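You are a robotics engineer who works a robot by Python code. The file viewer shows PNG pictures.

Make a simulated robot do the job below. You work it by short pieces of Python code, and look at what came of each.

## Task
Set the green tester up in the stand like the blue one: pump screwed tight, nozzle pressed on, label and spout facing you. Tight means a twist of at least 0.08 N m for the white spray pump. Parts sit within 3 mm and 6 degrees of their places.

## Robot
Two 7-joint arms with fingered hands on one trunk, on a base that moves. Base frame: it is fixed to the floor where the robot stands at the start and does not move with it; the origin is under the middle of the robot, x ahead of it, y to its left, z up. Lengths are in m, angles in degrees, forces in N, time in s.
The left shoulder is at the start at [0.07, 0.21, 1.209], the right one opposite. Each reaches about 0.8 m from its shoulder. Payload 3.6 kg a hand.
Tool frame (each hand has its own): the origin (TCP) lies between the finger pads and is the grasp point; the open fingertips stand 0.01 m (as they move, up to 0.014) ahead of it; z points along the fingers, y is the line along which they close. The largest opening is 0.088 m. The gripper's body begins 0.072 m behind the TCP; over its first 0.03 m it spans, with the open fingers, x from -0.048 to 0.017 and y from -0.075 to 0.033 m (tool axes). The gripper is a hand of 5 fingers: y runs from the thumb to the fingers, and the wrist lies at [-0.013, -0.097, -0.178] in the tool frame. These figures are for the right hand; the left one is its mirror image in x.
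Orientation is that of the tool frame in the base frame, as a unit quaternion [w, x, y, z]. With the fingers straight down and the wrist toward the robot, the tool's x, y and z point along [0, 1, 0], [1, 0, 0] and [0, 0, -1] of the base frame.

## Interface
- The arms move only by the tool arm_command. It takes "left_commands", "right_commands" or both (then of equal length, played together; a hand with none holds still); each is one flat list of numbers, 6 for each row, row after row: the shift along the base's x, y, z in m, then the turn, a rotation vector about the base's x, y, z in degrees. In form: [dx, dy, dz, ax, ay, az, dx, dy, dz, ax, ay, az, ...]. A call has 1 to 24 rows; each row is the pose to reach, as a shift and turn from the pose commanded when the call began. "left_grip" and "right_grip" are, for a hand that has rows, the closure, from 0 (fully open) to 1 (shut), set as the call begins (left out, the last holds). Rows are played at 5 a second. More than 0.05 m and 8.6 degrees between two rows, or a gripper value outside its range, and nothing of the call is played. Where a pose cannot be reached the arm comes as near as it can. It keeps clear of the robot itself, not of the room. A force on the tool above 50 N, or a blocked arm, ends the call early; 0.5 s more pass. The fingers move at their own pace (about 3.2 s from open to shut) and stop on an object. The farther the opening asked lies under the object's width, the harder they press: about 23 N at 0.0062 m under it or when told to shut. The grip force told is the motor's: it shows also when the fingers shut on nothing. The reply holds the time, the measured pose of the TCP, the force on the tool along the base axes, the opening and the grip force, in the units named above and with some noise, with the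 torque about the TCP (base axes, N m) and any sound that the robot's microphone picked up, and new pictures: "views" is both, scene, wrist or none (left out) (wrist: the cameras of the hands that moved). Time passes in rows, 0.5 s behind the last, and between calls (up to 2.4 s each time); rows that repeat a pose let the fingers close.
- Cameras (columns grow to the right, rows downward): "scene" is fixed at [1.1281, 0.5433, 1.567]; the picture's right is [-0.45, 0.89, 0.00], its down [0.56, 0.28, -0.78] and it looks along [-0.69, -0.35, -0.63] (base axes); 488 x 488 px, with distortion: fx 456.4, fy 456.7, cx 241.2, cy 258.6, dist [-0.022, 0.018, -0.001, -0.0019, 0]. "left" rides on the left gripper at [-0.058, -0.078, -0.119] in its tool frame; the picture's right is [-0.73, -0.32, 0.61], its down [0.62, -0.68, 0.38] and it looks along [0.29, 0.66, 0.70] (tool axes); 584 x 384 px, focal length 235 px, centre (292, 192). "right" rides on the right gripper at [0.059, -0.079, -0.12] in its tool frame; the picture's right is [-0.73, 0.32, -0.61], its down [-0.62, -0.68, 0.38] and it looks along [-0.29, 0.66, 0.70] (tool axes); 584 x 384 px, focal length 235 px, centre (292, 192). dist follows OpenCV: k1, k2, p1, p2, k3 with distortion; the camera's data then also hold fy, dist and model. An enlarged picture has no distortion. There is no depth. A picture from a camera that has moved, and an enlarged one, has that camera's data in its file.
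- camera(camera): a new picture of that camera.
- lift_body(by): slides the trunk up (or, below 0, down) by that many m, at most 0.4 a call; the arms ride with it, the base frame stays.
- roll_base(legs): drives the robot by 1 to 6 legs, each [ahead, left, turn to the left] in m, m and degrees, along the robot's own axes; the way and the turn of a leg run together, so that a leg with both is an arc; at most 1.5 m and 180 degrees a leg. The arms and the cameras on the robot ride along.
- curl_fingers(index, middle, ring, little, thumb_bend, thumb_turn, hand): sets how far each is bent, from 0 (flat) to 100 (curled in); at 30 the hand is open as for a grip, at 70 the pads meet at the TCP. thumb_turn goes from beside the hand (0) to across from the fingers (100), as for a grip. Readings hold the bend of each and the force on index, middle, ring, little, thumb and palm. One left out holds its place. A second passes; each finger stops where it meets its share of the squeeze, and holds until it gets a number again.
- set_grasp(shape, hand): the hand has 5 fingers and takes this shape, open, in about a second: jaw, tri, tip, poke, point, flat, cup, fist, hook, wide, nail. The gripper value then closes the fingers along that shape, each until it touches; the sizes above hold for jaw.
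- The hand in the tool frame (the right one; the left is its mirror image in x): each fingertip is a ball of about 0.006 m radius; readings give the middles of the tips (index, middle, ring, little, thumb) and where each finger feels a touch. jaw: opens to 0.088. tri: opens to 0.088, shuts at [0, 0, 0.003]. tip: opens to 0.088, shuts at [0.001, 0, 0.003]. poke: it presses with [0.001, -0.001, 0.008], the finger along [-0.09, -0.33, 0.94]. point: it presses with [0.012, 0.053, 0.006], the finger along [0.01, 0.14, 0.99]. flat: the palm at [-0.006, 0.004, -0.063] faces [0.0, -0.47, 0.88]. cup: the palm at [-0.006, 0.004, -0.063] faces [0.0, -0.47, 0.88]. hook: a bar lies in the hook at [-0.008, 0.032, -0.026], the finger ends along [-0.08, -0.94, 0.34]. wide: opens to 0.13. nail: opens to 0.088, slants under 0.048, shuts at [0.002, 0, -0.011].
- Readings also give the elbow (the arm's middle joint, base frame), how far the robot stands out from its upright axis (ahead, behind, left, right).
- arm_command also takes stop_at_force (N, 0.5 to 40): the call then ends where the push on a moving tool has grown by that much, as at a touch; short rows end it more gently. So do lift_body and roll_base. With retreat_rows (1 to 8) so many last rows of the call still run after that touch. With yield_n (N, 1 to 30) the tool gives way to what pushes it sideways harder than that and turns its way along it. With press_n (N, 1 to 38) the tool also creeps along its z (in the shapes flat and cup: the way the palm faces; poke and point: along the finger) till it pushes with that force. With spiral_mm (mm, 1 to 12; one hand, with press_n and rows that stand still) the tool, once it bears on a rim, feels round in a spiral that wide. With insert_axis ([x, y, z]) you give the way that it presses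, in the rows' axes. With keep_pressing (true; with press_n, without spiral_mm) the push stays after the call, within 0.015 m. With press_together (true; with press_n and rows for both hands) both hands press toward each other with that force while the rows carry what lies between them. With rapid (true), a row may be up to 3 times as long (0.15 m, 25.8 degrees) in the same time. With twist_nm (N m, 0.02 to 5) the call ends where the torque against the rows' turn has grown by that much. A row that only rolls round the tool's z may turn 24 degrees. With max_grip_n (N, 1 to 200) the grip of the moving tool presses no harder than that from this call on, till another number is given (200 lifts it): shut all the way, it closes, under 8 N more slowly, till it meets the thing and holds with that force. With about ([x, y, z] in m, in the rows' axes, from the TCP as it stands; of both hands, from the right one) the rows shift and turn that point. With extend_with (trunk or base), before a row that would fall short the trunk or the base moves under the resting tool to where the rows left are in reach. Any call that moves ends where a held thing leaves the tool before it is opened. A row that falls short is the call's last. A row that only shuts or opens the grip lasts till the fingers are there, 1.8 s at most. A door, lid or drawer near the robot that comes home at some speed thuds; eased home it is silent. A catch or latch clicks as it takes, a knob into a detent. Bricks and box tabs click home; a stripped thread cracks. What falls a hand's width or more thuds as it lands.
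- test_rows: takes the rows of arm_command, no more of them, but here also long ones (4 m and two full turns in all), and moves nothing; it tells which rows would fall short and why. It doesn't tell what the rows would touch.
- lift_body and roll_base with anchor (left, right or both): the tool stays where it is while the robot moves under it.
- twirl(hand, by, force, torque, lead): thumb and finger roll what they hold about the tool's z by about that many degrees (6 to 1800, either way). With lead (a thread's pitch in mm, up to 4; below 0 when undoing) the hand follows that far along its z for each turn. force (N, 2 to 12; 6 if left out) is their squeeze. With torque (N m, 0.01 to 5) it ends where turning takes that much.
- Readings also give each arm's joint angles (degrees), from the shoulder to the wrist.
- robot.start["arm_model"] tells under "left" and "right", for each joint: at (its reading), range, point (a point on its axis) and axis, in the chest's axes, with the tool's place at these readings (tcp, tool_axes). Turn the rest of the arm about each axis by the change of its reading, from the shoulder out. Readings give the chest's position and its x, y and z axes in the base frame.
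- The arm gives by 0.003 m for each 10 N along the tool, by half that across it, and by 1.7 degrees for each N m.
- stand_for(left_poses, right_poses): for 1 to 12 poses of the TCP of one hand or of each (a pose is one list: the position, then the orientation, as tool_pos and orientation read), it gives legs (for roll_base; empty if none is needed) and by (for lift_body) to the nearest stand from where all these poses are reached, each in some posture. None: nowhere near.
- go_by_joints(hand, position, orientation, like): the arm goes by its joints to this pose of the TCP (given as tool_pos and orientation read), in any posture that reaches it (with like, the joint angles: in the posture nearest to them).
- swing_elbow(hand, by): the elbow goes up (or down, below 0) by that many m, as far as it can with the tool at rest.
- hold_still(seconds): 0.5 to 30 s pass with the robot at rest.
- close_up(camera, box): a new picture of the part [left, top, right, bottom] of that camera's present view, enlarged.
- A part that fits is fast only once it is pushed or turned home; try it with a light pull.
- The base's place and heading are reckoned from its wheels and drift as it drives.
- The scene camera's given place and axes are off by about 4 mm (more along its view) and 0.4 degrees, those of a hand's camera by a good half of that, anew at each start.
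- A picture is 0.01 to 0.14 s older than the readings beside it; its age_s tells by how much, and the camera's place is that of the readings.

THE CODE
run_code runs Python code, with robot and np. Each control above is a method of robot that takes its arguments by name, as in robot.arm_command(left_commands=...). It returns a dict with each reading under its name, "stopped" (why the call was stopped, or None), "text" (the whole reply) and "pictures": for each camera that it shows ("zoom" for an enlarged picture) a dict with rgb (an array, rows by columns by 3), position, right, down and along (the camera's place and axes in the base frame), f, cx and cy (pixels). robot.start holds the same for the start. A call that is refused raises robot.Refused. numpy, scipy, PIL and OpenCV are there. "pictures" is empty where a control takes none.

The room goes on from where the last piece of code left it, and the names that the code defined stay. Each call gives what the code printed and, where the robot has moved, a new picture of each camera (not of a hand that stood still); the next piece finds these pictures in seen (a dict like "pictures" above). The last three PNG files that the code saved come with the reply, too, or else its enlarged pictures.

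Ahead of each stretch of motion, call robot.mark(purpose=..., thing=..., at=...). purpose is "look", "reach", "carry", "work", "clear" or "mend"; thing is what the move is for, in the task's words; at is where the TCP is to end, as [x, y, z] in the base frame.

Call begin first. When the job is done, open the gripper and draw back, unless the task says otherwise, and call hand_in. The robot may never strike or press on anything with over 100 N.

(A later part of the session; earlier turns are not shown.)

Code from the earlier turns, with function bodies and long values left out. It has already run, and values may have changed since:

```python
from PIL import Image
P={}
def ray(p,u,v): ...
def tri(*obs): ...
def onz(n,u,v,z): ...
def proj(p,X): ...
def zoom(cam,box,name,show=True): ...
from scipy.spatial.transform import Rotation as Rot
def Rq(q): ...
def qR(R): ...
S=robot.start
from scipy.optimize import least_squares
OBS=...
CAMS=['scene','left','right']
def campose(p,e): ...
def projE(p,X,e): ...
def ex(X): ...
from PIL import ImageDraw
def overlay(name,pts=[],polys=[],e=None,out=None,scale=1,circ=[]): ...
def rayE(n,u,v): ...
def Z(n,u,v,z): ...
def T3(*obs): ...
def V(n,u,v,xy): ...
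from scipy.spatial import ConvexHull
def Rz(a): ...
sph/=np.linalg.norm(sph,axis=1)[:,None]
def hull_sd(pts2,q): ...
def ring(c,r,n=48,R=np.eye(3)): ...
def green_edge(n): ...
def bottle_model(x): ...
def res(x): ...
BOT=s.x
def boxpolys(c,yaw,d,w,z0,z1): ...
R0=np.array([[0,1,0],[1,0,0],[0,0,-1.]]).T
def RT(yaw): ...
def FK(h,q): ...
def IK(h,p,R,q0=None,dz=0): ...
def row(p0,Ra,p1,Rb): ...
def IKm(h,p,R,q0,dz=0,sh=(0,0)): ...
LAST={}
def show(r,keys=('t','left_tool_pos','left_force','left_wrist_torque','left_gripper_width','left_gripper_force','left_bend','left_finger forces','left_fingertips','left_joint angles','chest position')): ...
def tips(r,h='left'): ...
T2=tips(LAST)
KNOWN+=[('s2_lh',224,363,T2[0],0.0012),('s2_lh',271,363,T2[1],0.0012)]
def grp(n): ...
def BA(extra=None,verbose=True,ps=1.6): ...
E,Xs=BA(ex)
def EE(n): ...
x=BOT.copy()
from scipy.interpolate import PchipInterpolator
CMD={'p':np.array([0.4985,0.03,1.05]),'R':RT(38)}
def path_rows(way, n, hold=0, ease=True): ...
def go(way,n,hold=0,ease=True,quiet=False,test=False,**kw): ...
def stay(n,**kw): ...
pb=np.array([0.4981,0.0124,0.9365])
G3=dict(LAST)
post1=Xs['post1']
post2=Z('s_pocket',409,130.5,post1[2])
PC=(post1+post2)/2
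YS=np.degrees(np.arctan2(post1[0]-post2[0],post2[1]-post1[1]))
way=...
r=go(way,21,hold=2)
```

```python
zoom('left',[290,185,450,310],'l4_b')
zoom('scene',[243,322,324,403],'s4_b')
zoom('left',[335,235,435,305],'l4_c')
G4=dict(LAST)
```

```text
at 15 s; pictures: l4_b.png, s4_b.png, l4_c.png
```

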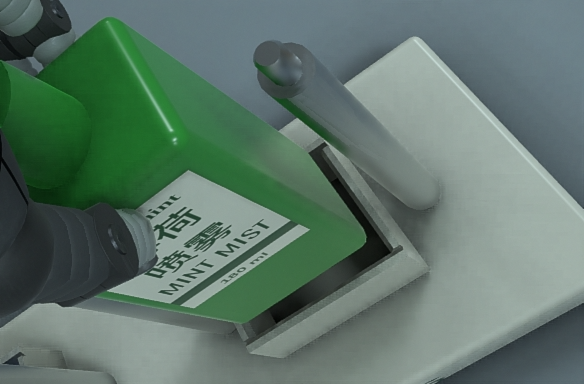

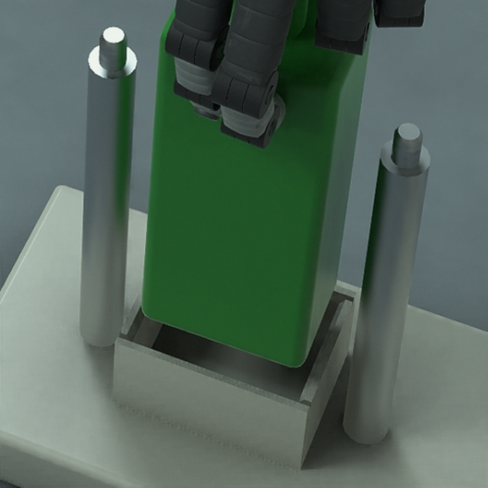

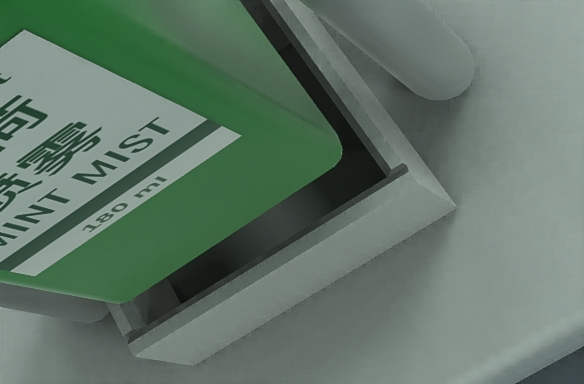

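```python
OBS['post1']+=[('l4_b',267,53),('l3_stand',349,89)]
OBS['post2']=[('s_pocket',409,130.5),('l3_stand',262,144)]
OBS['blue_top'].append(('l3_stand',65,134))
def ex(X):
    r=[]
    for n in ['ph1','ph2','pc1','pc2','pc3','pc4']: r.append((X[n][2]-X['phc'][2])/0.0003)
    for n in ['pk_nl','pk_fl']: r.append((X[n][2]-X['pk_nr'][2])/0.001)
    r.append((X['post1'][2]-X['post2'][2])/0.0001)
    return r
E,Xs=BA(ex)
PC=(Xs['post1']+Xs['post2'])/2;dd=Xs['post2']-Xs['post1'];YS=np.degrees(np.arctan2(-dd[0],dd[1]));print(PC,YS,np.linalg.norm(dd))
def Tool(r): return np.array(r['left_tool_pos']),Rq(r['left_orientation'])
p3,R3=Tool(G3);p4,R4=Tool(G4)
bp=boxpolys(Xs['bot_top'],44.5,0.0375,0.052,0.822,0.9456)
bp=[((np.array(q)-p3)@R3)@R4.T+p4 for q in bp]
print('bottle foot centre',np.mean(bp[0][:4],0))
pk=boxpolys(PC,YS,0.0465,0.0615,0.845,0.8745)
for n,o in zip(['l4_b','s4_b','l4_c'],'abc'): overlay(n,polys=bp+pk,out=o,e=EE(n))
```

```text
cost 20.425512905282115
scene [ 2.3 -3.5 -4.6] [-0.39 -0.14 -0.21]
left [ -0.1   0.2 -10.4] [0.09 0.43 0.01]
right [ 1.7 -2.2  2. ] [-0.09 -0.09 -0.2 ]
l [ 0.2  0.1 -0.1] [-0.02  0.03  0.  ]
l2 [-0.2 -0.   0. ] [ 0.04 -0.    0.04]
l3 [-0.3  0.2 -0.1] [-0.03 -0.03 -0.03]
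l4 [-0.  -0.1  0. ] [ 0.01 -0.   -0.  ]
r [0.1 0.  0. ] [-0.01 -0.01 -0.02]
bot_top [0.4983 0.0123 0.9708] [[-0.1, 0.1], [0.1, -0.1], [-0.2, 0.1]]
pump_top [ 0.6541 -0.03    0.98  ] [[0.1, -0.0], [0.0, 0.1], [0.1, -0.1], [0.1, -0.0]]
noz_top [ 0.6007 -0.033   0.8484] [[-0.2, -0.1], [-0.2, -0.0], [0.1, 0.5], [-0.4, -0.0]]
peg [ 0.5833 -0.0139  0.8338] [[-0.1, 0.1], [0.0, -0.1], [-0.1, -0.3], [0.2, 0.2]]
ph1 [0.6026 0.03   0.8486] [[0.1, 0.1], [0.0, 0.2], [0.2, 0.1], [0.0, -0.1]]
ph2 [0.6236 0.1155 0.8486] [[-0.1, 0.1], [-0.0, 0.2], [0.0, 0.1], [-0.0, -0.0]]
phc [0.613  0.0727 0.8484] [[0.0, 0.1], [-0.1, 0.2], [0.2, 0.3], [-0.2, 0.0]]
pc1 [0.5783 0.0215 0.8483] [[-0.1, -0.1], [0.1, 0.0], [-0.2, -0.3], [0.1, -0.1]]
pc2 [0.6204 0.0114 0.8484] [[0.1, 0.0], [0.1, -0.1], [-0.1, -0.2], [0.2, 0.0]]
pc3 [0.6479 0.1236 0.8482] [[-0.0, -0.2], [-0.2, -0.3], [-0.2, -0.0], [0.2, -0.0]]
pc4 [0.6053 0.134  0.8484] [[0.1, -0.0], [0.1, -0.1], [-0.0, -0.1]]
post1 [0.6377 0.3358 0.9815] [[-0.1, 0.1], [0.0, 0.0], [-0.0, -0.0], [-0.2, 0.0]]
pk_nr [0.6157 0.3489 0.8736] [[0.2, -0.1], [0.0, -0.2]]
pk_nl [0.6102 0.4097 0.8739] [[-0.1, 0.0], [-0.0, 0.1]]
pk_fl [0.6566 0.4122 0.874 ] [[0.1, 0.0], [0.1, -0.1]]
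blue_top [0.6269 0.5307 1.0261] [[0.0, -0.1], [-0.1, 0.1], [0.2, -0.1]]
post2 [0.6323 0.424  0.9815] [[-0.1, 0.1], [-0.1, 0.1]]
[[0.4, -0.6], [-0.4, -1.1], [-0.1, -0.8], [-0.4, 0.3], [1.6, -0.2], [1.6, -1.1], [0.2, -0.5], [1.5, -1.2], [0.6, 0.4], [0.4, 0.4], [-0.8, -0.4], [0.5, 0.4], [0.5, -0.5], [1.1, -0.5], [0.6, -0.4]]
[0.63499293 0.37991935 0.98151522] 3.461421105445128 0.08831947139548967
bottle foot centre [0.63520717 0.38188037 0.8868    ]
at 15 s; pictures: a.png, b.png, c.png
```

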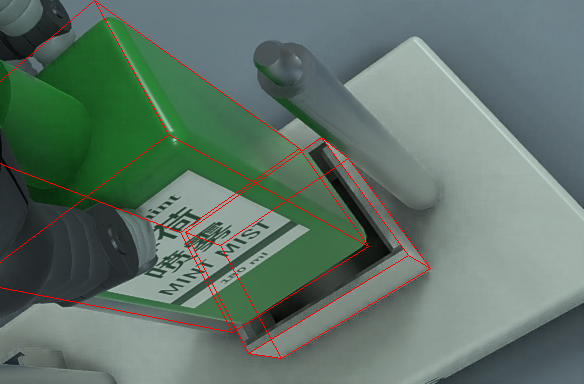

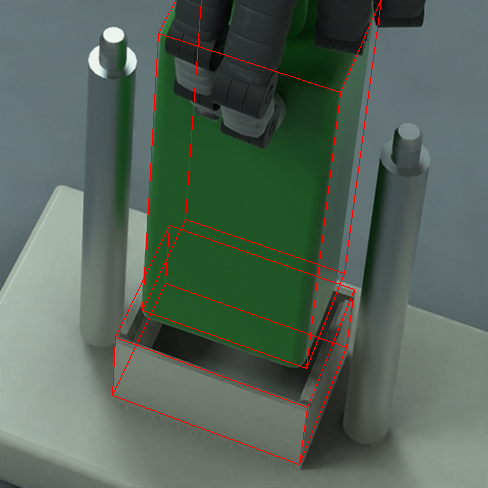

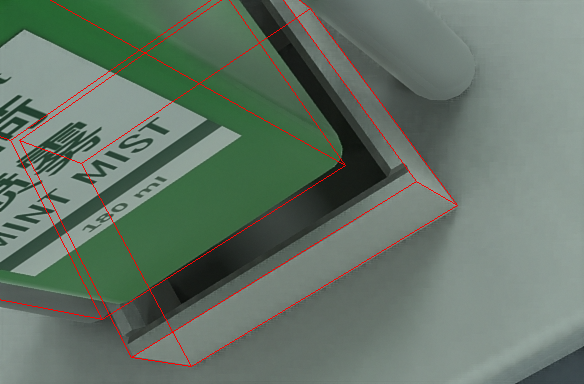

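```python
c=CMD['p'].copy()
r=go([(c+[-0.0002,-0.0016,-0.008],RT(3.2)),(c+[-0.0002,-0.0016,-0.0445],RT(3.2))],10,hold=2,stop_at_force=5)
```

```text
t: 16.8
left_tool_pos: [0.6369, 0.3786, 0.9889]
left_orientation: [-0.001, 0.685, 0.728, 0.0]
left_force: [-0.3, 0.1, -0.6]
left_wrist_torque: [-0.05, 0.04, -0.01]
left_gripper_width: 0.0296
left_gripper_force: 18.1
left_shape: tri
left_bend: [56.0, 56.0, 100.0, 100.0, 55.0, 100.0]
left_finger forces: [9.5, 7.8, 0.0, 0.0, 17.5, 0.0]
left_fingertips: [[-0.0073, 0.0205, 0.0029], [0.006, 0.0213, 0.003], [0.0203, -0.0034, -0.0547], [0.0307, -0.0048, -0.0587], [-0.0006, -0.0224, 0.0027]]
left_touch: [[-0.0069, 0.0184, 0.0021], [0.0071, 0.0178, 0.003], -, -, [-0.0002, -0.02, 0.002]]
left_joint angles: [105.9, 55.8, -122.1, 79.3, 81.8, -40.4, 34.5]
left_elbow: [0.26, 0.4516, 1.2457]
left joints allow a turn about the tool's z of: [70.0, -90.0]
robot x, y, heading: [0.002, -0.0003, -0.1]
chest position: [0.0044, 0.001, 1.2086]
stopped in row 5 (left hand): the force on the tool changed by as much as was asked; the commanded pose now lies on the row's line, as far along as the tool got
ypr [3.49 0.08 0.08] stopped stopped in row 5 (left hand): the force on the tool changed by as much as was asked; the commanded pose now lies on the row's line, as far along as the tool got
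at 17 s; pictures: scene, left
```

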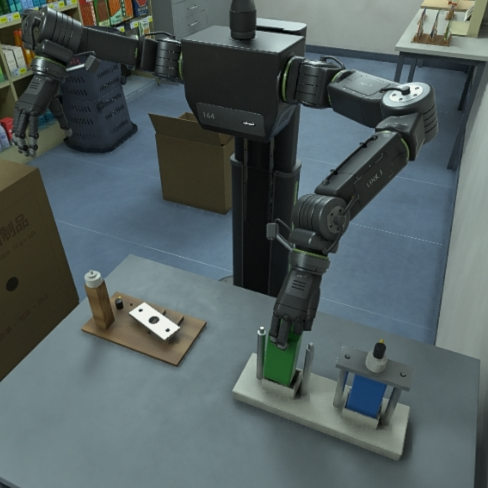

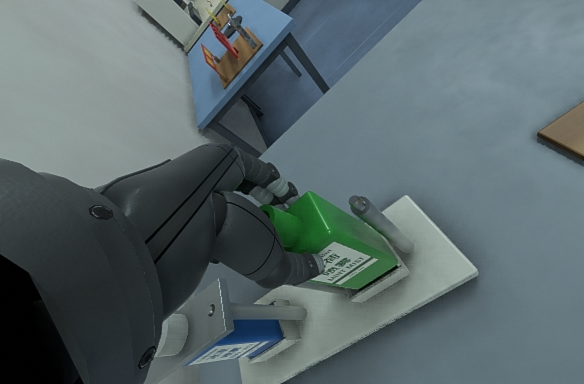

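```python
zoom('left',[290,185,450,310],'l5_b',False)
zoom('scene',[243,322,324,403],'s5_b',False)
def bpoly(r):
    p4,R4=Tool(r);return [((np.array(q)-p3)@R3)@R4.T+p4 for q in boxpolys(Xs['bot_top'],44.5,0.0375,0.052,0.822,0.9456)]
bp=bpoly(LAST);print('bottle foot centre',np.mean(bp[0][:4],0))
for n,o in zip(['l5_b','s5_b'],'abc'): overlay(n,polys=bp[:1]+pk[1:2],out=o,e=EE(n),pts=[Xs['post1'],Xs['post2']],scale=1.5)
```

```text
bottle foot centre [0.63724193 0.37953585 0.87550056]
at 17 s; pictures: a.png, b.png
```

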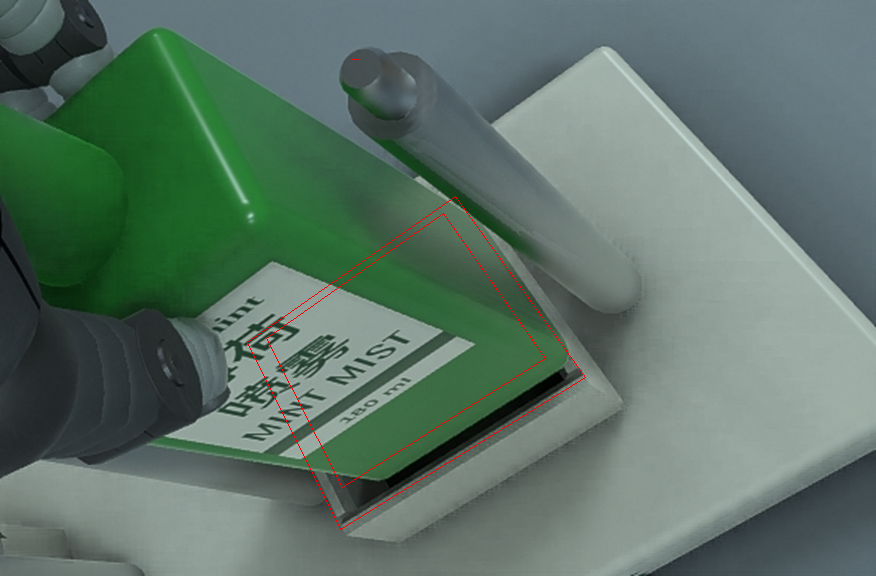

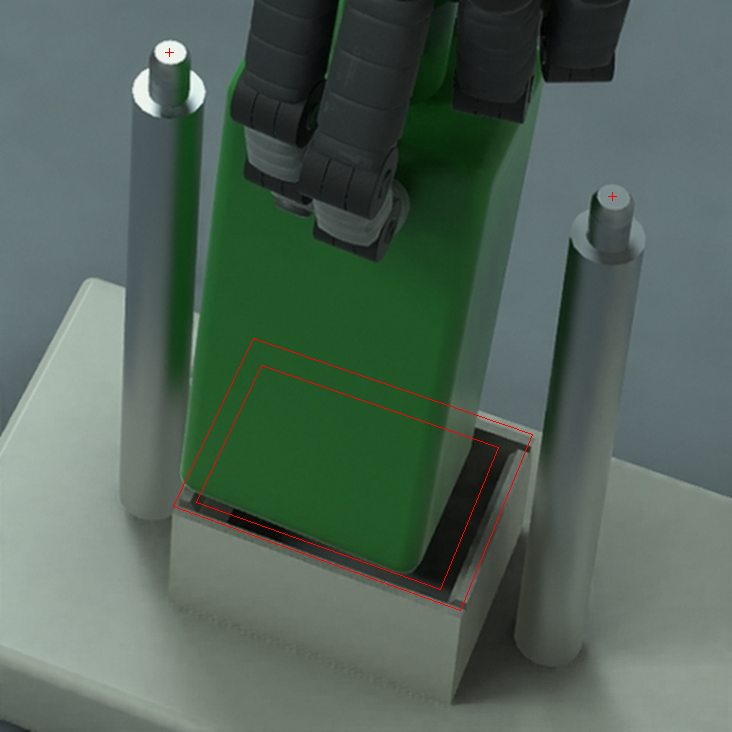

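```python
from scipy.ndimage import map_coordinates, gaussian_filter
def rbox(d,w,h,r=0.003):
    C=np.array([[sx*(d/2-r),sy*(w/2-r),zz] for sx in(-1,1) for sy in(-1,1) for zz in(r,h-r)])
    return (C[:,None]+r*sph[None]).reshape(-1,3)
def snap(n,pts2,k=6,step=5,roi=None,thr=2.0):
    a=gaussian_filter(np.asarray(P[n]['rgb']).astype(float),(0.9,0.9,0))
    h=ConvexHull(pts2);Vv=pts2[h.vertices];Vv=np.vstack([Vv,Vv[:1]]);L=np.linalg.norm(np.diff(Vv,axis=0),axis=1);s=np.concatenate([[0],np.cumsum(L)])
    out=[]
    for t in np.arange(0,s[-1],step):
        i=np.searchsorted(s,t,side='right')-1;d=(Vv[i+1]-Vv[i])/L[i];q=Vv[i]+d*(t-s[i]);nn=np.array([d[1],-d[0]])
        if not(k+2<q[0]<a.shape[1]-k-2 and k+2<q[1]<a.shape[0]-k-2):continue
        if roi and not roi(*q):continue
        o=np.arange(-k,k+.01,0.25);xy=q+o[:,None]*nn-0.5
        pr=np.stack([map_coordinates(a[...,c],[xy[:,1],xy[:,0]],order=1) for c in range(3)],1)
        g=gaussian_filter(np.linalg.norm(np.gradient(pr,axis=0),axis=1)*4,2);j=g.argmax()
        if g[j]>thr and 0<j<len(o)-1: out.append(q+o[j]*nn)
    return np.array(out)
def silfit(model,x0,xs,views,ks=(8,4,3),extra=None):
    x=np.array(x0,float)
    for k in ks:
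        X=model(x);Q={n:snap(n,projE(P[n],X,EE(n))[0],k,roi=roi) for n,roi in views.items()}
        def res(x):
            X=model(x);r=[]
            for n,q in Q.items():
                b,z=projE(P[n],X,EE(n));r.append(hull_sd(b,q)*z.mean()/P[n]['f']*1000)
            if extra: r.append(extra(x))
            return np.concatenate(r)
        s=least_squares(res,x,x_scale=xs,loss='cauchy',f_scale=0.3);x=s.x
    return x,Q,float(np.median(abs(s.fun)))
np.set_printoptions(suppress=True,linewidth=160)
m0=lambda x: rbox(x[4],x[5],x[6],x[7])@Rz(x[3]).T+x[:3]
xb,Q,m=silfit(m0,[0.4983,0.0123,0.822,44.5,0.0375,0.052,0.1236,0.003],[.001]*3+[1]+[.001]*4,{'s_bottle':None,'l_bottle':None,'l2_bottle':None,'r_bottle':None},extra=lambda x:(x[:2]-Xs['bot_top'][:2])*3000)
print(np.round(xb,4),m)
BB=rbox(*xb[4:8])
def onplane(n,u,v,p,nn):
    o,d=rayE(n,u,v);return o+d*((p-o)@nn)/(d@nn)
nb=Rz(xb[3])[:,0]
LAB=(np.array([onplane('l2_bottle',*uv,xb[:3]-nb*(xb[4]/2+0.0002),nb) for uv in[(386,196),(463,243),(314,354),(217,331)]])-xb[:3])@Rz(xb[3]);print(np.round(LAB,4))
Rb=lambda x: Rot.from_euler('zyx',x[3:6],degrees=True).as_matrix()
m1=lambda x: BB@Rb(x).T+x[:3]
for g,x0,lab in(('4',[0.6352,0.3815,0.887,3.5,0,0],[(189,170),(309,229),(195,307)]),('5',[0.637,0.3745,0.8765,3.5,0,-3],[(182,174.7),(316,228.7),(196.7,306)])):
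    x,Q,m=silfit(m1,x0,[.001]*3+[1]*3,{f's{g}_b':lambda u,v:v>90,f'l{g}_b':lambda u,v:u>100},extra=lambda x:np.tile((projE(P[f'l{g}_b'],LAB[:3]@Rb(x).T+x[:3],EE(f'l{g}_b'))[0]-lab).ravel()*0.25,8))
    print(g,np.round(x,4),m,np.round(projE(P[f'l{g}_b'],Xs['post1'],EE(f'l{g}_b'))[0],1))
zoom('scene',[255,355,310,410],'s5_c')
zoom('left',[345,245,425,310],'l5_c')
```

```text
[ 0.4984  0.0125  0.8197 44.9049  0.038   0.0521  0.125   0.0042] 0.11464854771629177
[[-0.0192 -0.0201  0.114 ]
 [-0.0192 -0.0204  0.0471]
 [-0.0192  0.0203  0.0511]
 [-0.0192  0.02    0.1144]]
4 [ 0.6368  0.3808  0.8802  4.2205 -0.5469 -0.1938] 0.1333786860718732 [267.   52.8]
5 [ 0.6348  0.3736  0.8709  3.0327 -0.2074 -2.6075] 0.14573851819665773 [236.9  39.7]
at 17 s; pictures: s5_c.png, l5_c.png
```

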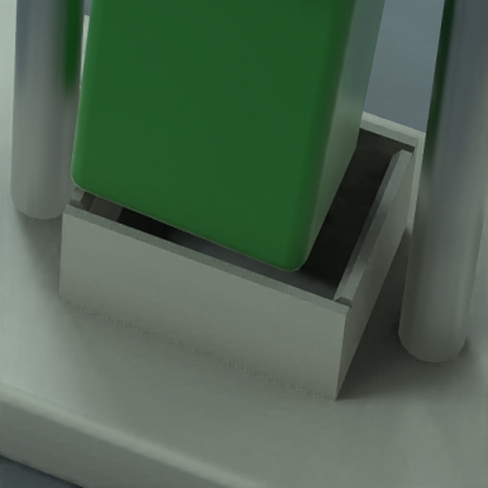

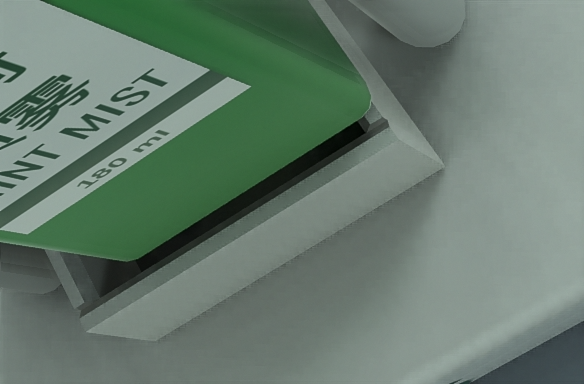

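```python
for g,x0 in(('4',[0.6352,0.3815,0.885,3.5,0,0]),('5',[0.636,0.3745,0.874,3.5,0,-3])):
    x,Q,m=silfit(m1,x0,[.001]*3+[1]*3,{f's{g}_b':lambda u,v:v>90,f'l{g}_b':lambda u,v:u>60})
    print(g,np.round(x,4),m)
    for n,o in((f's{g}_b','a'),(f'l{g}_b','b' if g=='5' else 'c')):
        im=Image.fromarray(np.asarray(P[n]['rgb']).astype(np.uint8));d=ImageDraw.Draw(im)
        b=projE(P[n],m1(x),EE(n))[0];h=ConvexHull(b);d.line([tuple(v) for v in b[list(h.vertices)+[h.vertices[0]]]],fill='red')
        for q in Q[n]: d.point(tuple(q),fill='yellow')
        im.save(o+'.png')
```

```text
4 [ 0.6359  0.3806  0.8828  4.3662  0.5861 -0.5544] 0.07757600126899802
5 [ 0.6348  0.3736  0.8709  3.0761 -0.1918 -2.6016] 0.11347712790292222
at 17 s; pictures: c.png, a.png, b.png
```

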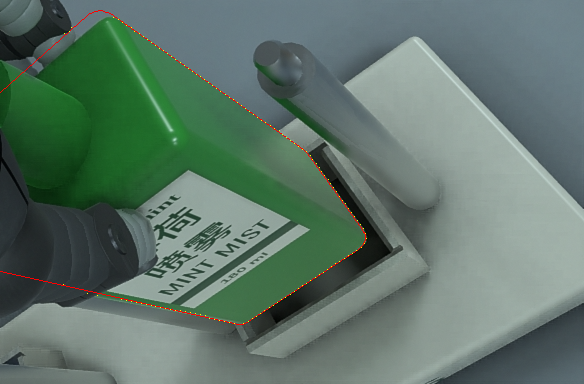

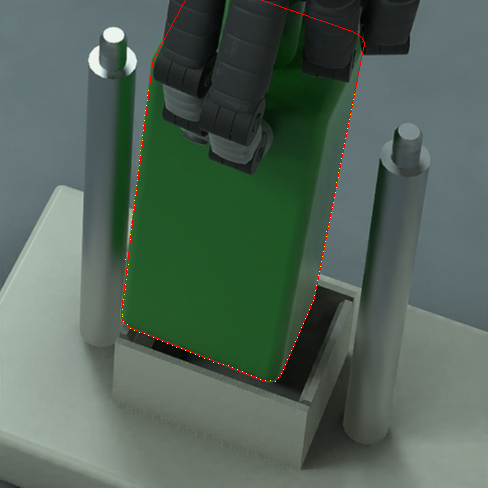

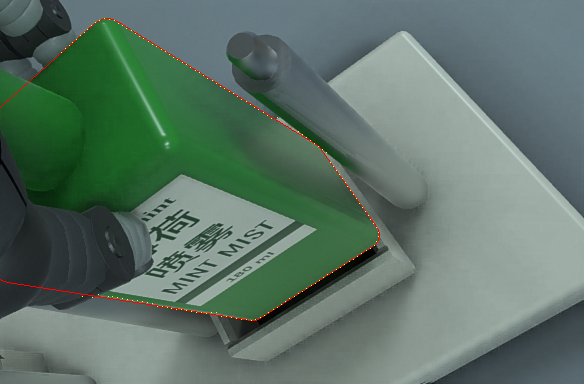

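```python
p0,Ra=Tool(S);lp=S['pictures']['left']
CAMT=(lp['position']-p0)@Ra;CAMR=Ra.T@np.array([lp['right'],lp['down'],lp['along']]).T
def tool_of(n):
    o,R=campose(P[n],np.zeros(6));Rt=R@np.linalg.inv(CAMR);return o-Rt@CAMT,Rt
for n in ['l4_b','l4_c','l5_b','l5_c']:
    a,b=tool_of(n);print(n,np.round(a,4),np.round(Rot.from_matrix(b@R0.T).as_euler('zyx',degrees=True),2))
def Rx(a): return Rot.from_euler('x',a,degrees=True).as_matrix()
def Ry(a): return Rot.from_euler('y',a,degrees=True).as_matrix()
def rel(dp,R=np.eye(3)): return (CMD['p']+np.array(dp),R@CMD['R'])
robot.mark(purpose='mend',thing='green tester bottle',at=[0.636,0.3795,0.992])
r=go([rel([0,0.0003,0.003],Rx(0.6)),rel([0,0.001,0.0035],Rx(2.2))],3,hold=1)
zoom('left',[290,185,450,310],'l6_b',False)
zoom('scene',[243,322,324,403],'s6_b',False)
def hullpic(n,X,o,pts=[],polys=[]):
    im=overlay(n,pts=pts,polys=polys,e=EE(n),out=o);d=ImageDraw.Draw(im)
    b=projE(P[n],X,EE(n))[0];h=ConvexHull(b);d.line([tuple(v) for v in b[list(h.vertices)+[h.vertices[0]]]],fill='yellow');im.save(o+'.png')
g='6'
x,Q,m=silfit(m1,[0.635,0.3795,0.8765,3.3,0,0],[.001]*3+[1]*3,{f's{g}_b':lambda u,v:v>90,f'l{g}_b':lambda u,v:u>60},ks=(10,5,3))
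print(np.round(x,4),m,tool_of('l6_b')[0],projE(P['l6_b'],Xs['post1'],EE('l6_b'))[0])
hullpic('s6_b',m1(x),'a');hullpic('l6_b',m1(x),'b')
```

```text
l4_b [0.6335 0.3798 0.9976] [ 3.39 -0.07  0.12]
l4_c [0.6335 0.3798 0.9976] [ 3.39 -0.07  0.12]
l5_b [0.6335 0.3774 0.9864] [3.35 0.13 0.  ]
l5_c [0.6335 0.3774 0.9864] [3.35 0.13 0.  ]
t: 17.8
left_tool_pos: [0.6353, 0.3786, 0.9928]
left_orientation: [-0.013, 0.686, 0.728, 0.013]
left_force: [0.1, -0.8, -2.2]
left_wrist_torque: [0.01, 0.03, -0.02]
left_gripper_width: 0.0296
left_gripper_force: 18.3
left_shape: tri
left_bend: [56.0, 56.0, 100.0, 100.0, 55.0, 100.0]
left_finger forces: [9.6, 7.7, 0.1, 0.0, 17.3, 0.1]
left_fingertips: [[-0.0073, 0.0205, 0.0029], [0.006, 0.0213, 0.003], [0.0203, -0.0034, -0.0547], [0.0307, -0.0048, -0.0587], [-0.0006, -0.0224, 0.0027]]
left_touch: [[-0.0071, 0.0179, 0.0031], [0.007, 0.0177, 0.0031], -, -, [0.0006, -0.02, 0.0018]]
left_joint angles: [106.7, 55.3, -122.6, 80.0, 79.3, -41.7, 36.2]
left_elbow: [0.2608, 0.447, 1.2506]
left joints allow a turn about the tool's z of: [70.0, -90.0]
robot x, y, heading: [0.002, -0.0003, -0.1]
chest position: [0.004, 0.0009, 1.2087]
ypr [3.4  0.06 2.1 ] stopped None
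[ 0.6361  0.3812  0.8753  3.4308 -0.3257  1.1155] 0.07737880645492592 [0.63345895 0.37726631 0.99244407] [246.27605042  46.59130303]
at 18 s; pictures: scene, left, a.png, b.png
```

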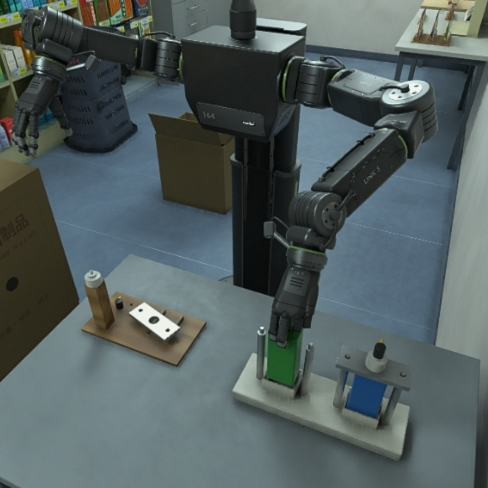

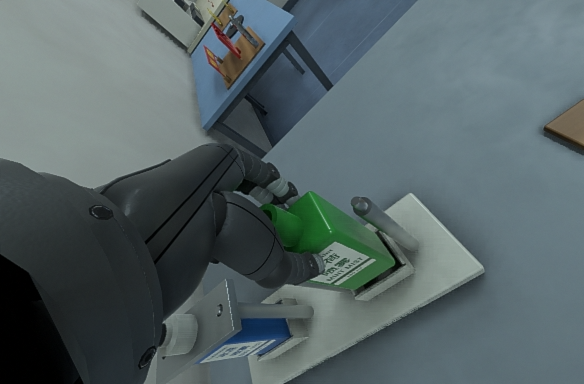

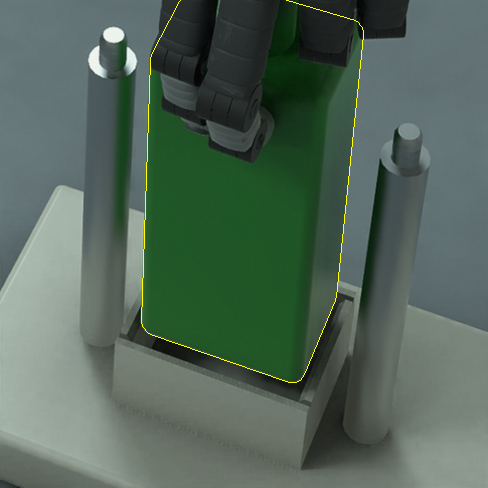

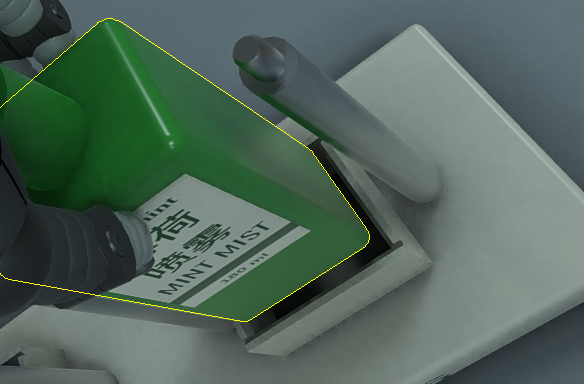

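```python
robot.mark(purpose='carry',thing='green tester bottle',at=[0.635,0.38,0.959])
r=go([rel([-0.0005,0.0004,-0.002],Rx(-0.6)),rel([-0.0005,0.0012,-0.012],Rx(-1.0)),rel([-0.0005,0.0012,-0.036],Rx(-1.0))],9,hold=2,stop_at_force=5)
zoom('left',[290,185,450,310],'l7_b')
zoom('scene',[243,322,324,403],'s7_b')
```

```text
t: 20.6
left_tool_pos: [0.6352, 0.3818, 0.9607]
left_orientation: [-0.006, 0.686, 0.727, 0.008]
left_force: [0.1, 0.6, 1.4]
left_mean force: [0.64, 0.32, 2.94]
left_wrist_torque: [-0.01, 0.05, -0.02]
left_gripper_width: 0.0297
left_gripper_force: 18.3
left_shape: tri
left_bend: [56.0, 56.0, 100.0, 100.0, 55.0, 100.0]
left_finger forces: [10.2, 8.1, 0.1, 0.0, 18.0, 0.0]
left_fingertips: [[-0.0071, 0.0221, 0.0031], [0.006, 0.0213, 0.003], [0.0203, -0.0034, -0.0547], [0.0307, -0.0048, -0.0587], [-0.0011, -0.0225, 0.0022]]
left_touch: [[-0.0077, 0.0186, 0.003], [0.0069, 0.018, 0.0031], -, -, [-0.0004, -0.0207, 0.0021]]
left_joint angles: [102.1, 55.2, -122.3, 78.6, 77.6, -37.4, 37.4]
left_elbow: [0.2643, 0.4469, 1.2345]
left joints allow a turn about the tool's z of: [70.0, -90.0]
robot x, y, heading: [0.002, -0.0003, -0.1]
chest position: [0.0037, 0.0008, 1.2087]
stopped in row 11 (left hand): the force on the tool changed by as much as was asked; the commanded pose now lies on the row's line, as far along as the tool got
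ypr [ 3.33 -0.13  1.14] stopped stopped in row 11 (left hand): the force on the tool changed by as much as was asked; the commanded pose now lies on the row's line, as far along as the tool got
at 21 s; pictures: scene, left, l7_b.png, s7_b.png
```

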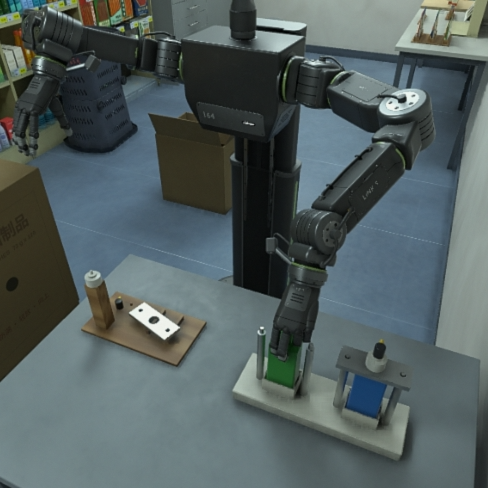

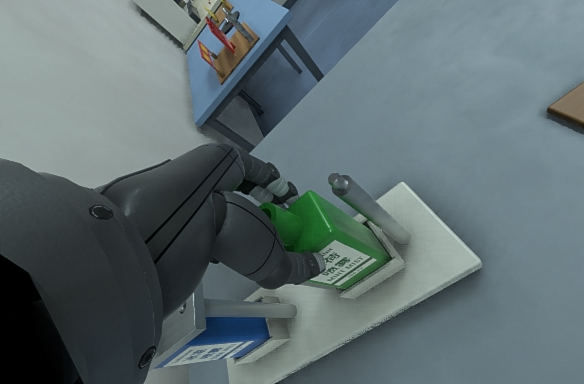

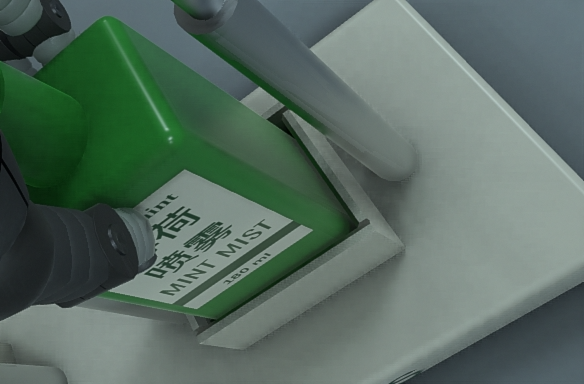

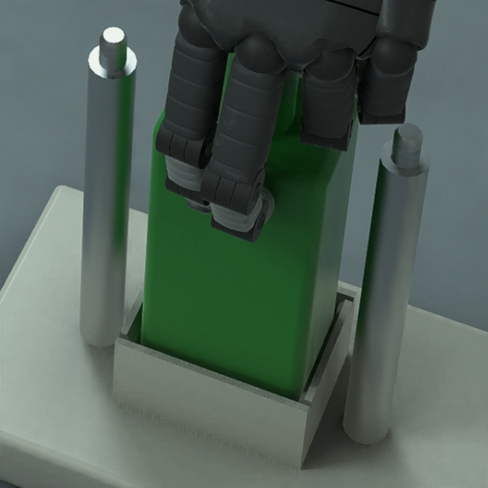

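```python
G7=dict(LAST)
overlay('l3_plate',out='a');overlay('l3_noz',out='b')
for n in ['l_parts','l2_plate','l3_plate','l4_b','l7_b']:
    a,b=tool_of(n);print(n,np.round(a,4),np.round(Rot.from_matrix(b@R0.T).as_euler('zyx',degrees=True),2))
print(CAMT)
for n,pn in [(k,'l3_plate') for k in ['ph1','ph2','phc','pc1','pc2','pc3','pc4']]+[('noz_top','l3_noz'),('peg','l3_noz')]:
    print(n,np.round(projE(P[pn],Xs[n],EE(pn))[0],1))
```

```text
l_parts [0.4585 0.2427 1.2308] [0. 0. 0.]
l2_plate [0.4981 0.0267 1.0491] [38.18 -0.11  0.12]
l3_plate [0.4978 0.0101 0.935 ] [44.23  0.    0.01]
l4_b [0.6335 0.3798 0.9976] [ 3.39 -0.07  0.12]
l7_b [0.633  0.3791 0.9597] [ 3.27 -0.11  1.15]
[-0.0561 -0.0759 -0.1196]
ph1 [415.7 182. ]
ph2 [137.8 133. ]
phc [262.3 155.6]
pc1 [430.7 283.2]
pc2 [513.5 103.9]
pc3 [138.8  60.5]
pc4 [ 69.3 196.4]
noz_top [264.6 150.1]
peg [137.7 300. ]
at 21 s; pictures: a.png, b.png
```

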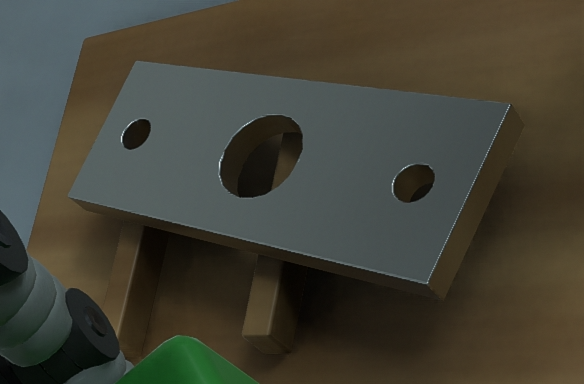

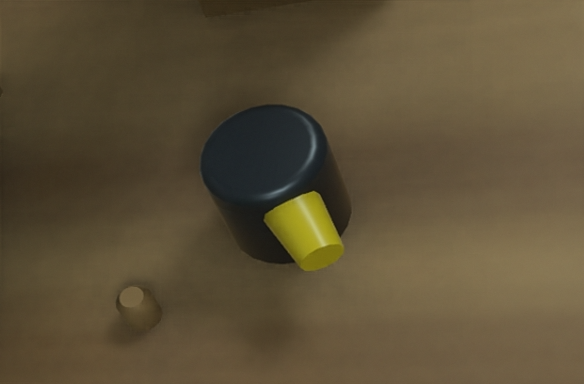

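```python
CT=np.array([-0.058,-0.078,-0.119])
TOOLG={}
def fixgrp(g,ests):
    for n in P:
        if grp(n)==g:
            p=P[n];p.setdefault('pos0',p['position'].copy())
            Rt=campose(p,np.zeros(6))[1]@np.linalg.inv(CAMR)
            t=np.mean([p['pos0']-Rt@CT]+[np.array(e,float) for e in ests],0)
            p['position']=t+Rt@CT;TOOLG[g]=(t,Rt)
fixgrp('l',[[0.4585,0.2427,1.2308],[0.4589,0.2425,1.2312]])
fixgrp('l2',[[0.4983,0.0292,1.0498],[0.4985,0.03,1.05]])
fixgrp('l3',[[0.4984,0.0115,0.9353],[0.4984,0.0114,0.9354],pb])
fixgrp('l4',[[0.6347,0.3811,1.0002],[0.63485,0.37947,1.0]])
print({g:np.round(v[0],4) for g,v in TOOLG.items()})
dl=TOOLG['l'][0]-np.array(S['left_tool_pos'])
KNOWN=[(n,u,v,X+dl if n in('s_lh','l_f') else X,s) for n,u,v,X,s in KNOWN]
for n,o in {'ph1':('l3_plate',413,183),'ph2':('l3_plate',136,134),'phc':('l3_plate',261,156),'pc1':('l3_plate',427.5,284),'pc2':('l3_plate',510,104),'pc3':('l3_plate',136,61),'pc4':('l3_plate',67.5,196.5),'noz_top':('l3_noz',261,149),'peg':('l3_noz',131.5,297)}.items(): OBS[n].append(o)
OBS['spout']=[('l2_noz',311.5,230),('l3_noz',322.5,257.5),('r_pump',180,351)]
E,Xs=BA(ex)
PC=(Xs['post1']+Xs['post2'])/2;dd=Xs['post2']-Xs['post1'];YS=np.degrees(np.arctan2(-dd[0],dd[1]));print(PC,YS,np.linalg.norm(dd))
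PL=np.mean([Xs[k] for k in ['ph1','ph2','phc','pc1','pc2','pc3','pc4']],0);dd=Xs['ph2']-Xs['ph1']+Xs['pc4']-Xs['pc1']+Xs['pc3']-Xs['pc2'];YP=np.degrees(np.arctan2(-dd[0],dd[1]));print('plate',PL,YP,np.linalg.norm(Xs['ph2']-Xs['ph1']),np.linalg.norm(Xs['pc2']-Xs['pc1']),np.linalg.norm(Xs['pc4']-Xs['pc1']))
print('bottom',V('l3_plate',441,299,Xs['pc1']),V('l3_plate',524,126,Xs['pc2']),V('s_plate',311,377,Xs['pc3']))
zr=PL[2]-0.008
print('rail1',Z('l2_plate',252,327,zr),Z('l2_plate',281,327,zr),Z('l2_plate',256,256,zr),Z('l2_plate',282,260,zr),Z('s_plate',179,292,zr),Z('s_plate',197,301,zr))
print('rail2',Z('l2_plate',101,334,zr),Z('l2_plate',126,334,zr),Z('l2_plate',110,224,zr),Z('l2_plate',134,228,zr))
print('rail bottom',V('s_plate',201,328,Z('s_plate',197,301,zr)))
```

```text
{'l': array([0.4593, 0.2433, 1.2311]), 'l2': array([0.4985, 0.0296, 1.0499]), 'l3': array([0.4982, 0.012 , 0.9357]), 'l4': array([0.635 , 0.3808, 0.9995])}
cost 23.109053178457007
scene [ 1.6 -3.3 -4.3] [-0.36 -0.07 -0.2 ]
left [-1.5 -0.1 -9.6] [0.17 0.38 0.06]
right [ 1.4 -2.4  1.5] [-0.06 -0.08 -0.09]
l [-0.1  0.1  0.2] [-0.04 -0.02  0.03]
l2 [ 0.2 -0.1 -0.1] [0.05 0.03 0.02]
l3 [-0.3  0.1 -0.2] [-0.01 -0.   -0.04]
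l4 [ 0.1  0.1 -0. ] [-0.01  0.01  0.  ]
r [-0.1 -0.1 -0. ] [-0.   -0.02 -0.01]
bot_top [0.4986 0.0134 0.9719] [[-0.1, 0.1], [0.0, -0.1], [-0.1, 0.1]]
pump_top [ 0.6542 -0.029   0.9809] [[0.1, -0.1], [-0.1, 0.1], [0.0, -0.1], [0.2, -0.0]]
noz_top [ 0.6009 -0.0318  0.8498] [[-0.2, -0.0], [-0.1, -0.1], [0.2, 0.4], [-0.3, -0.1], [-0.2, 0.1]]
peg [ 0.5836 -0.0126  0.8354] [[-0.1, 0.0], [-0.0, -0.2], [-0.2, -0.5], [0.1, 0.1], [0.2, 0.3]]
ph1 [0.6029 0.031  0.85  ] [[0.1, 0.1], [0.1, 0.3], [0.2, 0.1], [0.1, -0.0], [-0.0, -0.1]]
ph2 [0.6239 0.1164 0.85  ] [[-0.1, 0.1], [0.0, 0.3], [0.1, 0.1], [-0.0, 0.0], [-0.0, -0.2]]
phc [0.6133 0.0736 0.8498] [[-0.0, 0.1], [-0.0, 0.2], [0.3, 0.3], [-0.1, 0.0], [-0.2, -0.1]]
pc1 [0.5786 0.0227 0.8497] [[-0.1, -0.1], [0.2, 0.1], [-0.2, -0.3], [0.1, -0.0], [0.0, -0.1]]
pc2 [0.6206 0.0126 0.8498] [[0.1, 0.0], [0.1, -0.1], [-0.2, -0.3], [0.2, 0.0], [0.1, 0.0]]
pc3 [0.6482 0.1245 0.8497] [[0.0, -0.2], [-0.2, -0.2], [-0.2, -0.0], [0.1, 0.0], [0.2, -0.0]]
pc4 [0.6058 0.1349 0.8498] [[0.1, -0.0], [0.1, -0.1], [-0.0, -0.1], [-0.0, 0.0]]
post1 [0.6384 0.3362 0.9828] [[-0.2, 0.1], [-0.0, -0.0], [0.0, 0.0], [-0.3, 0.1]]
pk_nr [0.6164 0.3493 0.8752] [[0.1, -0.1], [0.0, -0.1]]
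pk_nl [0.611  0.41   0.8755] [[-0.1, 0.0], [-0.0, 0.1]]
pk_fl [0.6573 0.4125 0.8757] [[0.1, 0.0], [0.1, -0.1]]
blue_top [0.6279 0.5308 1.0275] [[0.1, -0.2], [-0.0, -0.0], [0.2, -0.1]]
post2 [0.6332 0.4242 0.9828] [[-0.1, 0.2], [-0.1, 0.2]]
spout [ 0.5874 -0.0399  0.8413] [[-0.2, -0.1], [0.1, -0.0], [0.0, 0.2]]
[[0.4, -0.2], [-0.4, -0.8], [-0.1, -0.5], [-0.3, 0.6], [1.1, -0.0], [1.0, -0.8], [-0.5, -0.3], [0.6, -1.6], [-0.2, 0.4], [-0.4, 0.4], [-0.3, -0.3], [0.8, 0.7], [0.7, -0.2], [0.7, -0.2], [0.1, -0.1]]
[0.63576367 0.38022386 0.98276489] 3.397413593641108 0.08820481170070957
plate [0.61330976 0.07366156 0.84983049] -13.761495384894326 0.08787251037764711 0.04319489539005531 0.11542531088723676
bottom [0.5784 0.0228 0.8421] [0.6205 0.0127 0.8408] [0.6484 0.1243 0.8418]
rail1 [0.5689 0.072  0.8418] [0.569  0.064  0.8418] [0.5894 0.0727 0.8418] [0.588  0.0652 0.8418] [0.6389 0.0695 0.8418] [0.6394 0.0765 0.8418]
rail2 [0.5662 0.1176 0.8418] [0.5663 0.1096 0.8418] [0.6007 0.1194 0.8418] [0.5991 0.1112 0.8418]
rail bottom [0.6396 0.0763 0.8296]
at 21 s; pictures: none, as the robot has not moved
```

```python
CMD['p']=np.array([0.6348,0.3810,0.9600]);CMD['R']=Rx(1.2)@RT(3.2)
robot.mark(purpose='clear',thing='green tester bottle',at=[0.635,0.381,1.03])
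r=stay(1,left_grip=0.27,quiet=True)
RPL=Rz(YP)@Ry(-1.5)@R0
ppl=np.array([PL[0],PL[1],0.8492])+Rz(YP)@[0.0006,0,0]
robot.mark(purpose='reach',thing='plate of the stand',at=list(map(float,ppl)))
way=[([0.6348,0.381,1.015],RT(3.2)),([0.625,0.35,1.045],RT(1)),([0.615,0.2,1.0],RT(-7)),(ppl+[0,0.012,0.07],RPL),(ppl+[0,0,0.022],RPL)]
go(way,17,test=True)
r=go(way,17,hold=1)
zoom('left',[240,170,420,300],'l8_b',False)
zoom('scene',[113,270,194,351],'s8_b',False)
zoom('scene',[243,305,324,386],'s8_c')
G8=dict(LAST);T8=tips(LAST)
overlay('l8_b',pts=[Xs[k] for k in['ph1','ph2','phc','pc1','pc2']],out='a',circ=[(X,0.006,'yellow') for X in T8[[0,1,4]]])
overlay('s8_b',out='b',circ=[(X,0.006,'yellow') for X in T8[[0,1,4]]])
print(CMD['p'])
```

```text
22.4 [0.6352, 0.3818, 0.9605] [-0.9, 0.1, 0.2] 0.0635 None
every row is in reach
left fingertips at the last pose, as now bent (base frame): [[0.649, 0.058, 0.868], [0.653, 0.071, 0.869], [0.613, 0.095, 0.917], [0.614, 0.105, 0.923], [0.576, 0.083, 0.867]]
t: 27.3
left_tool_pos: [0.6146, 0.0751, 0.8707]
left_orientation: [0.012, 0.787, 0.617, 0.009]
left_force: [0.2, 0.4, -0.1]
left_wrist_torque: [0.01, 0.04, -0.01]
left_gripper_width: 0.0635
left_gripper_force: 0.0
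left_shape: tri
left_bend: [41.0, 40.0, 95.0, 96.0, 42.0, 99.0]
left_finger forces: [0.0, 0.0, 0.1, 0.0, 0.1, 0.1]
left_fingertips: [[-0.0069, 0.0378, 0.0038], [0.0073, 0.0388, 0.0035], [0.0212, -0.0065, -0.0466], [0.0309, -0.0067, -0.0515], [-0.0003, -0.0391, 0.0025]]
left_joint angles: [88.7, 24.9, -118.5, 84.3, 48.1, -40.3, 74.5]
left_elbow: [0.3576, 0.3165, 1.1871]
left joints allow a turn about the tool's z of: [20.0, -90.0]
robot x, y, heading: [0.002, -0.0003, -0.1]
chest position: [0.0046, -0.0001, 1.2092]
ypr [-13.81  -1.66  -0.45] stopped None
[0.61389254 0.07351883 0.8712    ]
at 27 s; pictures: scene, left, s8_c.png, a.png, b.png
```

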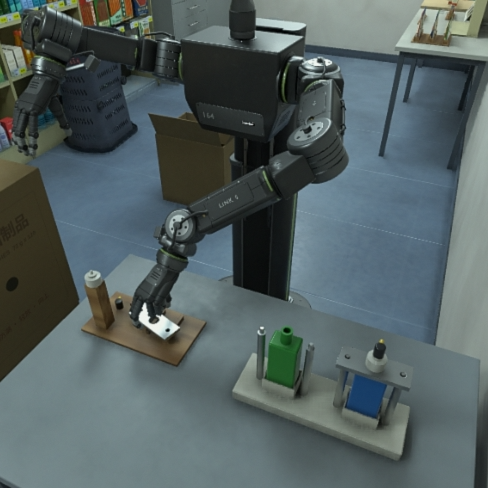

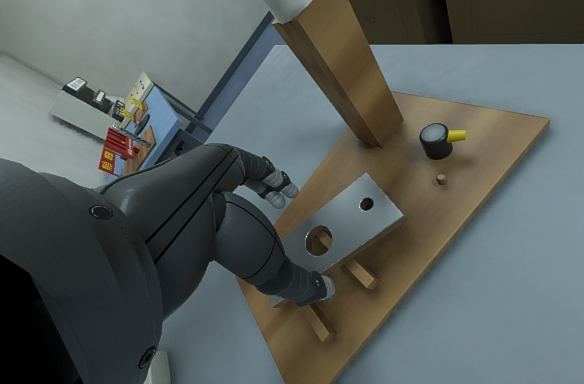

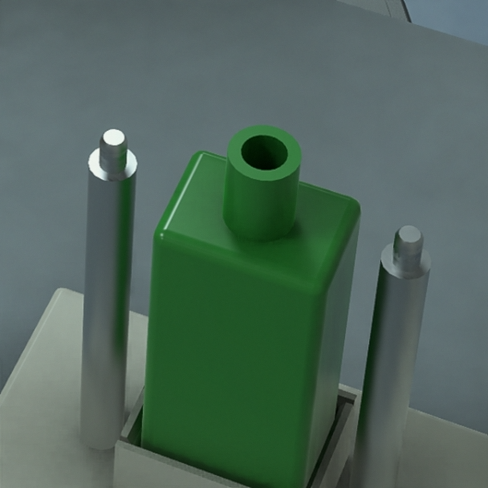

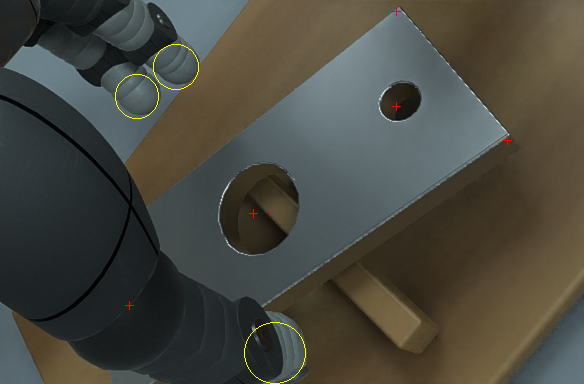

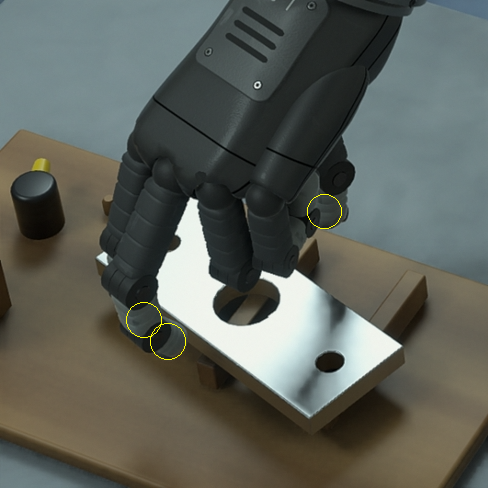

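```python
def register(g,obs,sp=0.001):
    # refine a hand camera's pose from known static points; returns the tool pose
    def res(d):
        r=list(d/np.array([sp]*3+[.002]*3))
        for n,u,v,X in obs:
            uv,z=projE(P[n],X,E['left']+d);r+=list((uv-[u,v])*z/P[n]['f']/0.00025)
        return r
    s=least_squares(res,np.zeros(6),x_scale=0.001)
    for n in P:
        if grp(n)==g:P[n]['de']=s.x
    o,R=campose(P[obs[0][0]],s.x);Rt=R@np.linalg.inv(CAMR);TOOLG[g]=(o-Rt@CT,Rt)
    print(g,'tool',np.round(TOOLG[g][0],4),np.round(Rot.from_matrix(Rt@R0.T).as_euler('zyx',degrees=True),2),'res mm',np.round(s.fun[6:]*0.25,1))
    return TOOLG[g]
t8=register('l8',[('l8_b',400,101,Xs['ph1']),('l8_b',259,209,Xs['phc']),('l8_b',399,6,Xs['pc2']),('l8_b',509,135,Xs['pc1'])])
zoom('left',[400,110,500,195],'l8_noz',False);P['l8_noz']['de']=P['l8_b']['de']
zoom('left',[200,0,440,158],'l8_hold',False);P['l8_hold']['de']=P['l8_b']['de']
err=t8[0]-CMD['p'];print('err',err)
if np.abs(err).max()<0.0025:
    r=go([(ppl-0.5*err,RPL)],5,left_grip=0.35,stop_at_force=5)
    if not r['stopped']:
        r=stay(2,left_grip=1.0,max_grip_n=18)
    zoom('left',[230,150,400,290],'l9_b')
    zoom('scene',[113,278,194,359],'s9_b')
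```

```text
l8 tool [0.6136 0.0757 0.8705] [-13.84  -1.61  -0.26] res mm [-0.1  0.1 -0.4 -0.1  0.1  0.2  0.3 -0.1]
err [-0.00032691  0.00216533 -0.000693  ]
t: 28.8
left_tool_pos: [0.6151, 0.0721, 0.8488]
left_orientation: [0.011, 0.787, 0.617, 0.009]
left_force: [0.1, -0.2, 0.2]
left_wrist_torque: [-0.02, 0.03, 0.01]
left_gripper_width: 0.0575
left_gripper_force: 0.1
left_shape: tri
left_bend: [44.0, 44.0, 95.0, 96.0, 44.0, 99.0]
left_finger forces: [0.1, 0.1, 0.1, 0.1, 0.0, 0.1]
left_fingertips: [[-0.0072, 0.0353, 0.0035], [0.0072, 0.0357, 0.0029], [0.0212, -0.0065, -0.0466], [0.0305, -0.0067, -0.052], [0.0001, -0.035, 0.0022]]
left_joint angles: [85.5, 23.6, -118.2, 81.5, 45.6, -39.3, 75.4]
left_elbow: [0.3587, 0.3077, 1.172]
left joints allow a turn about the tool's z of: [20.0, -90.0]
robot x, y, heading: [0.002, -0.0003, -0.1]
chest position: [0.0047, -0.0002, 1.2092]
ypr [-13.81  -1.59  -0.36] stopped None
t: 30.8
left_tool_pos: [0.6154, 0.0723, 0.8484]
left_orientation: [0.011, 0.787, 0.617, 0.009]
left_force: [2.3, -0.9, -0.8]
left_mean force: [0.29, -0.08, 0.05]
left_wrist_torque: [0.0, 0.02, 0.0]
left_gripper_width: 0.0352
left_gripper_force: 17.9
left_shape: tri
left_bend: [53.0, 53.0, 99.0, 100.0, 55.0, 100.0]
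left_finger forces: [9.7, 9.4, 0.0, 0.0, 17.5, 0.0]
left_fingertips: [[-0.0069, 0.0239, 0.0029], [0.0083, 0.0247, 0.0027], [0.021, -0.0055, -0.0505], [0.0303, -0.0064, -0.0574], [0.0, -0.0251, 0.0028]]
left_touch: [[-0.0072, 0.0219, 0.0033], [0.007, 0.0226, 0.0041], -, -, [0.0001, -0.0233, 0.0025]]
left_joint angles: [85.5, 23.6, -118.2, 81.5, 45.4, -39.3, 75.4]
left_elbow: [0.3578, 0.3099, 1.1745]
left joints allow a turn about the tool's z of: [20.0, -90.0]
robot x, y, heading: [0.002, -0.0003, -0.1]
chest position: [0.005, -0.0002, 1.2091]
ypr [-13.81  -1.59  -0.36] stopped None
at 31 s; pictures: scene, left, l9_b.png, s9_b.png
```

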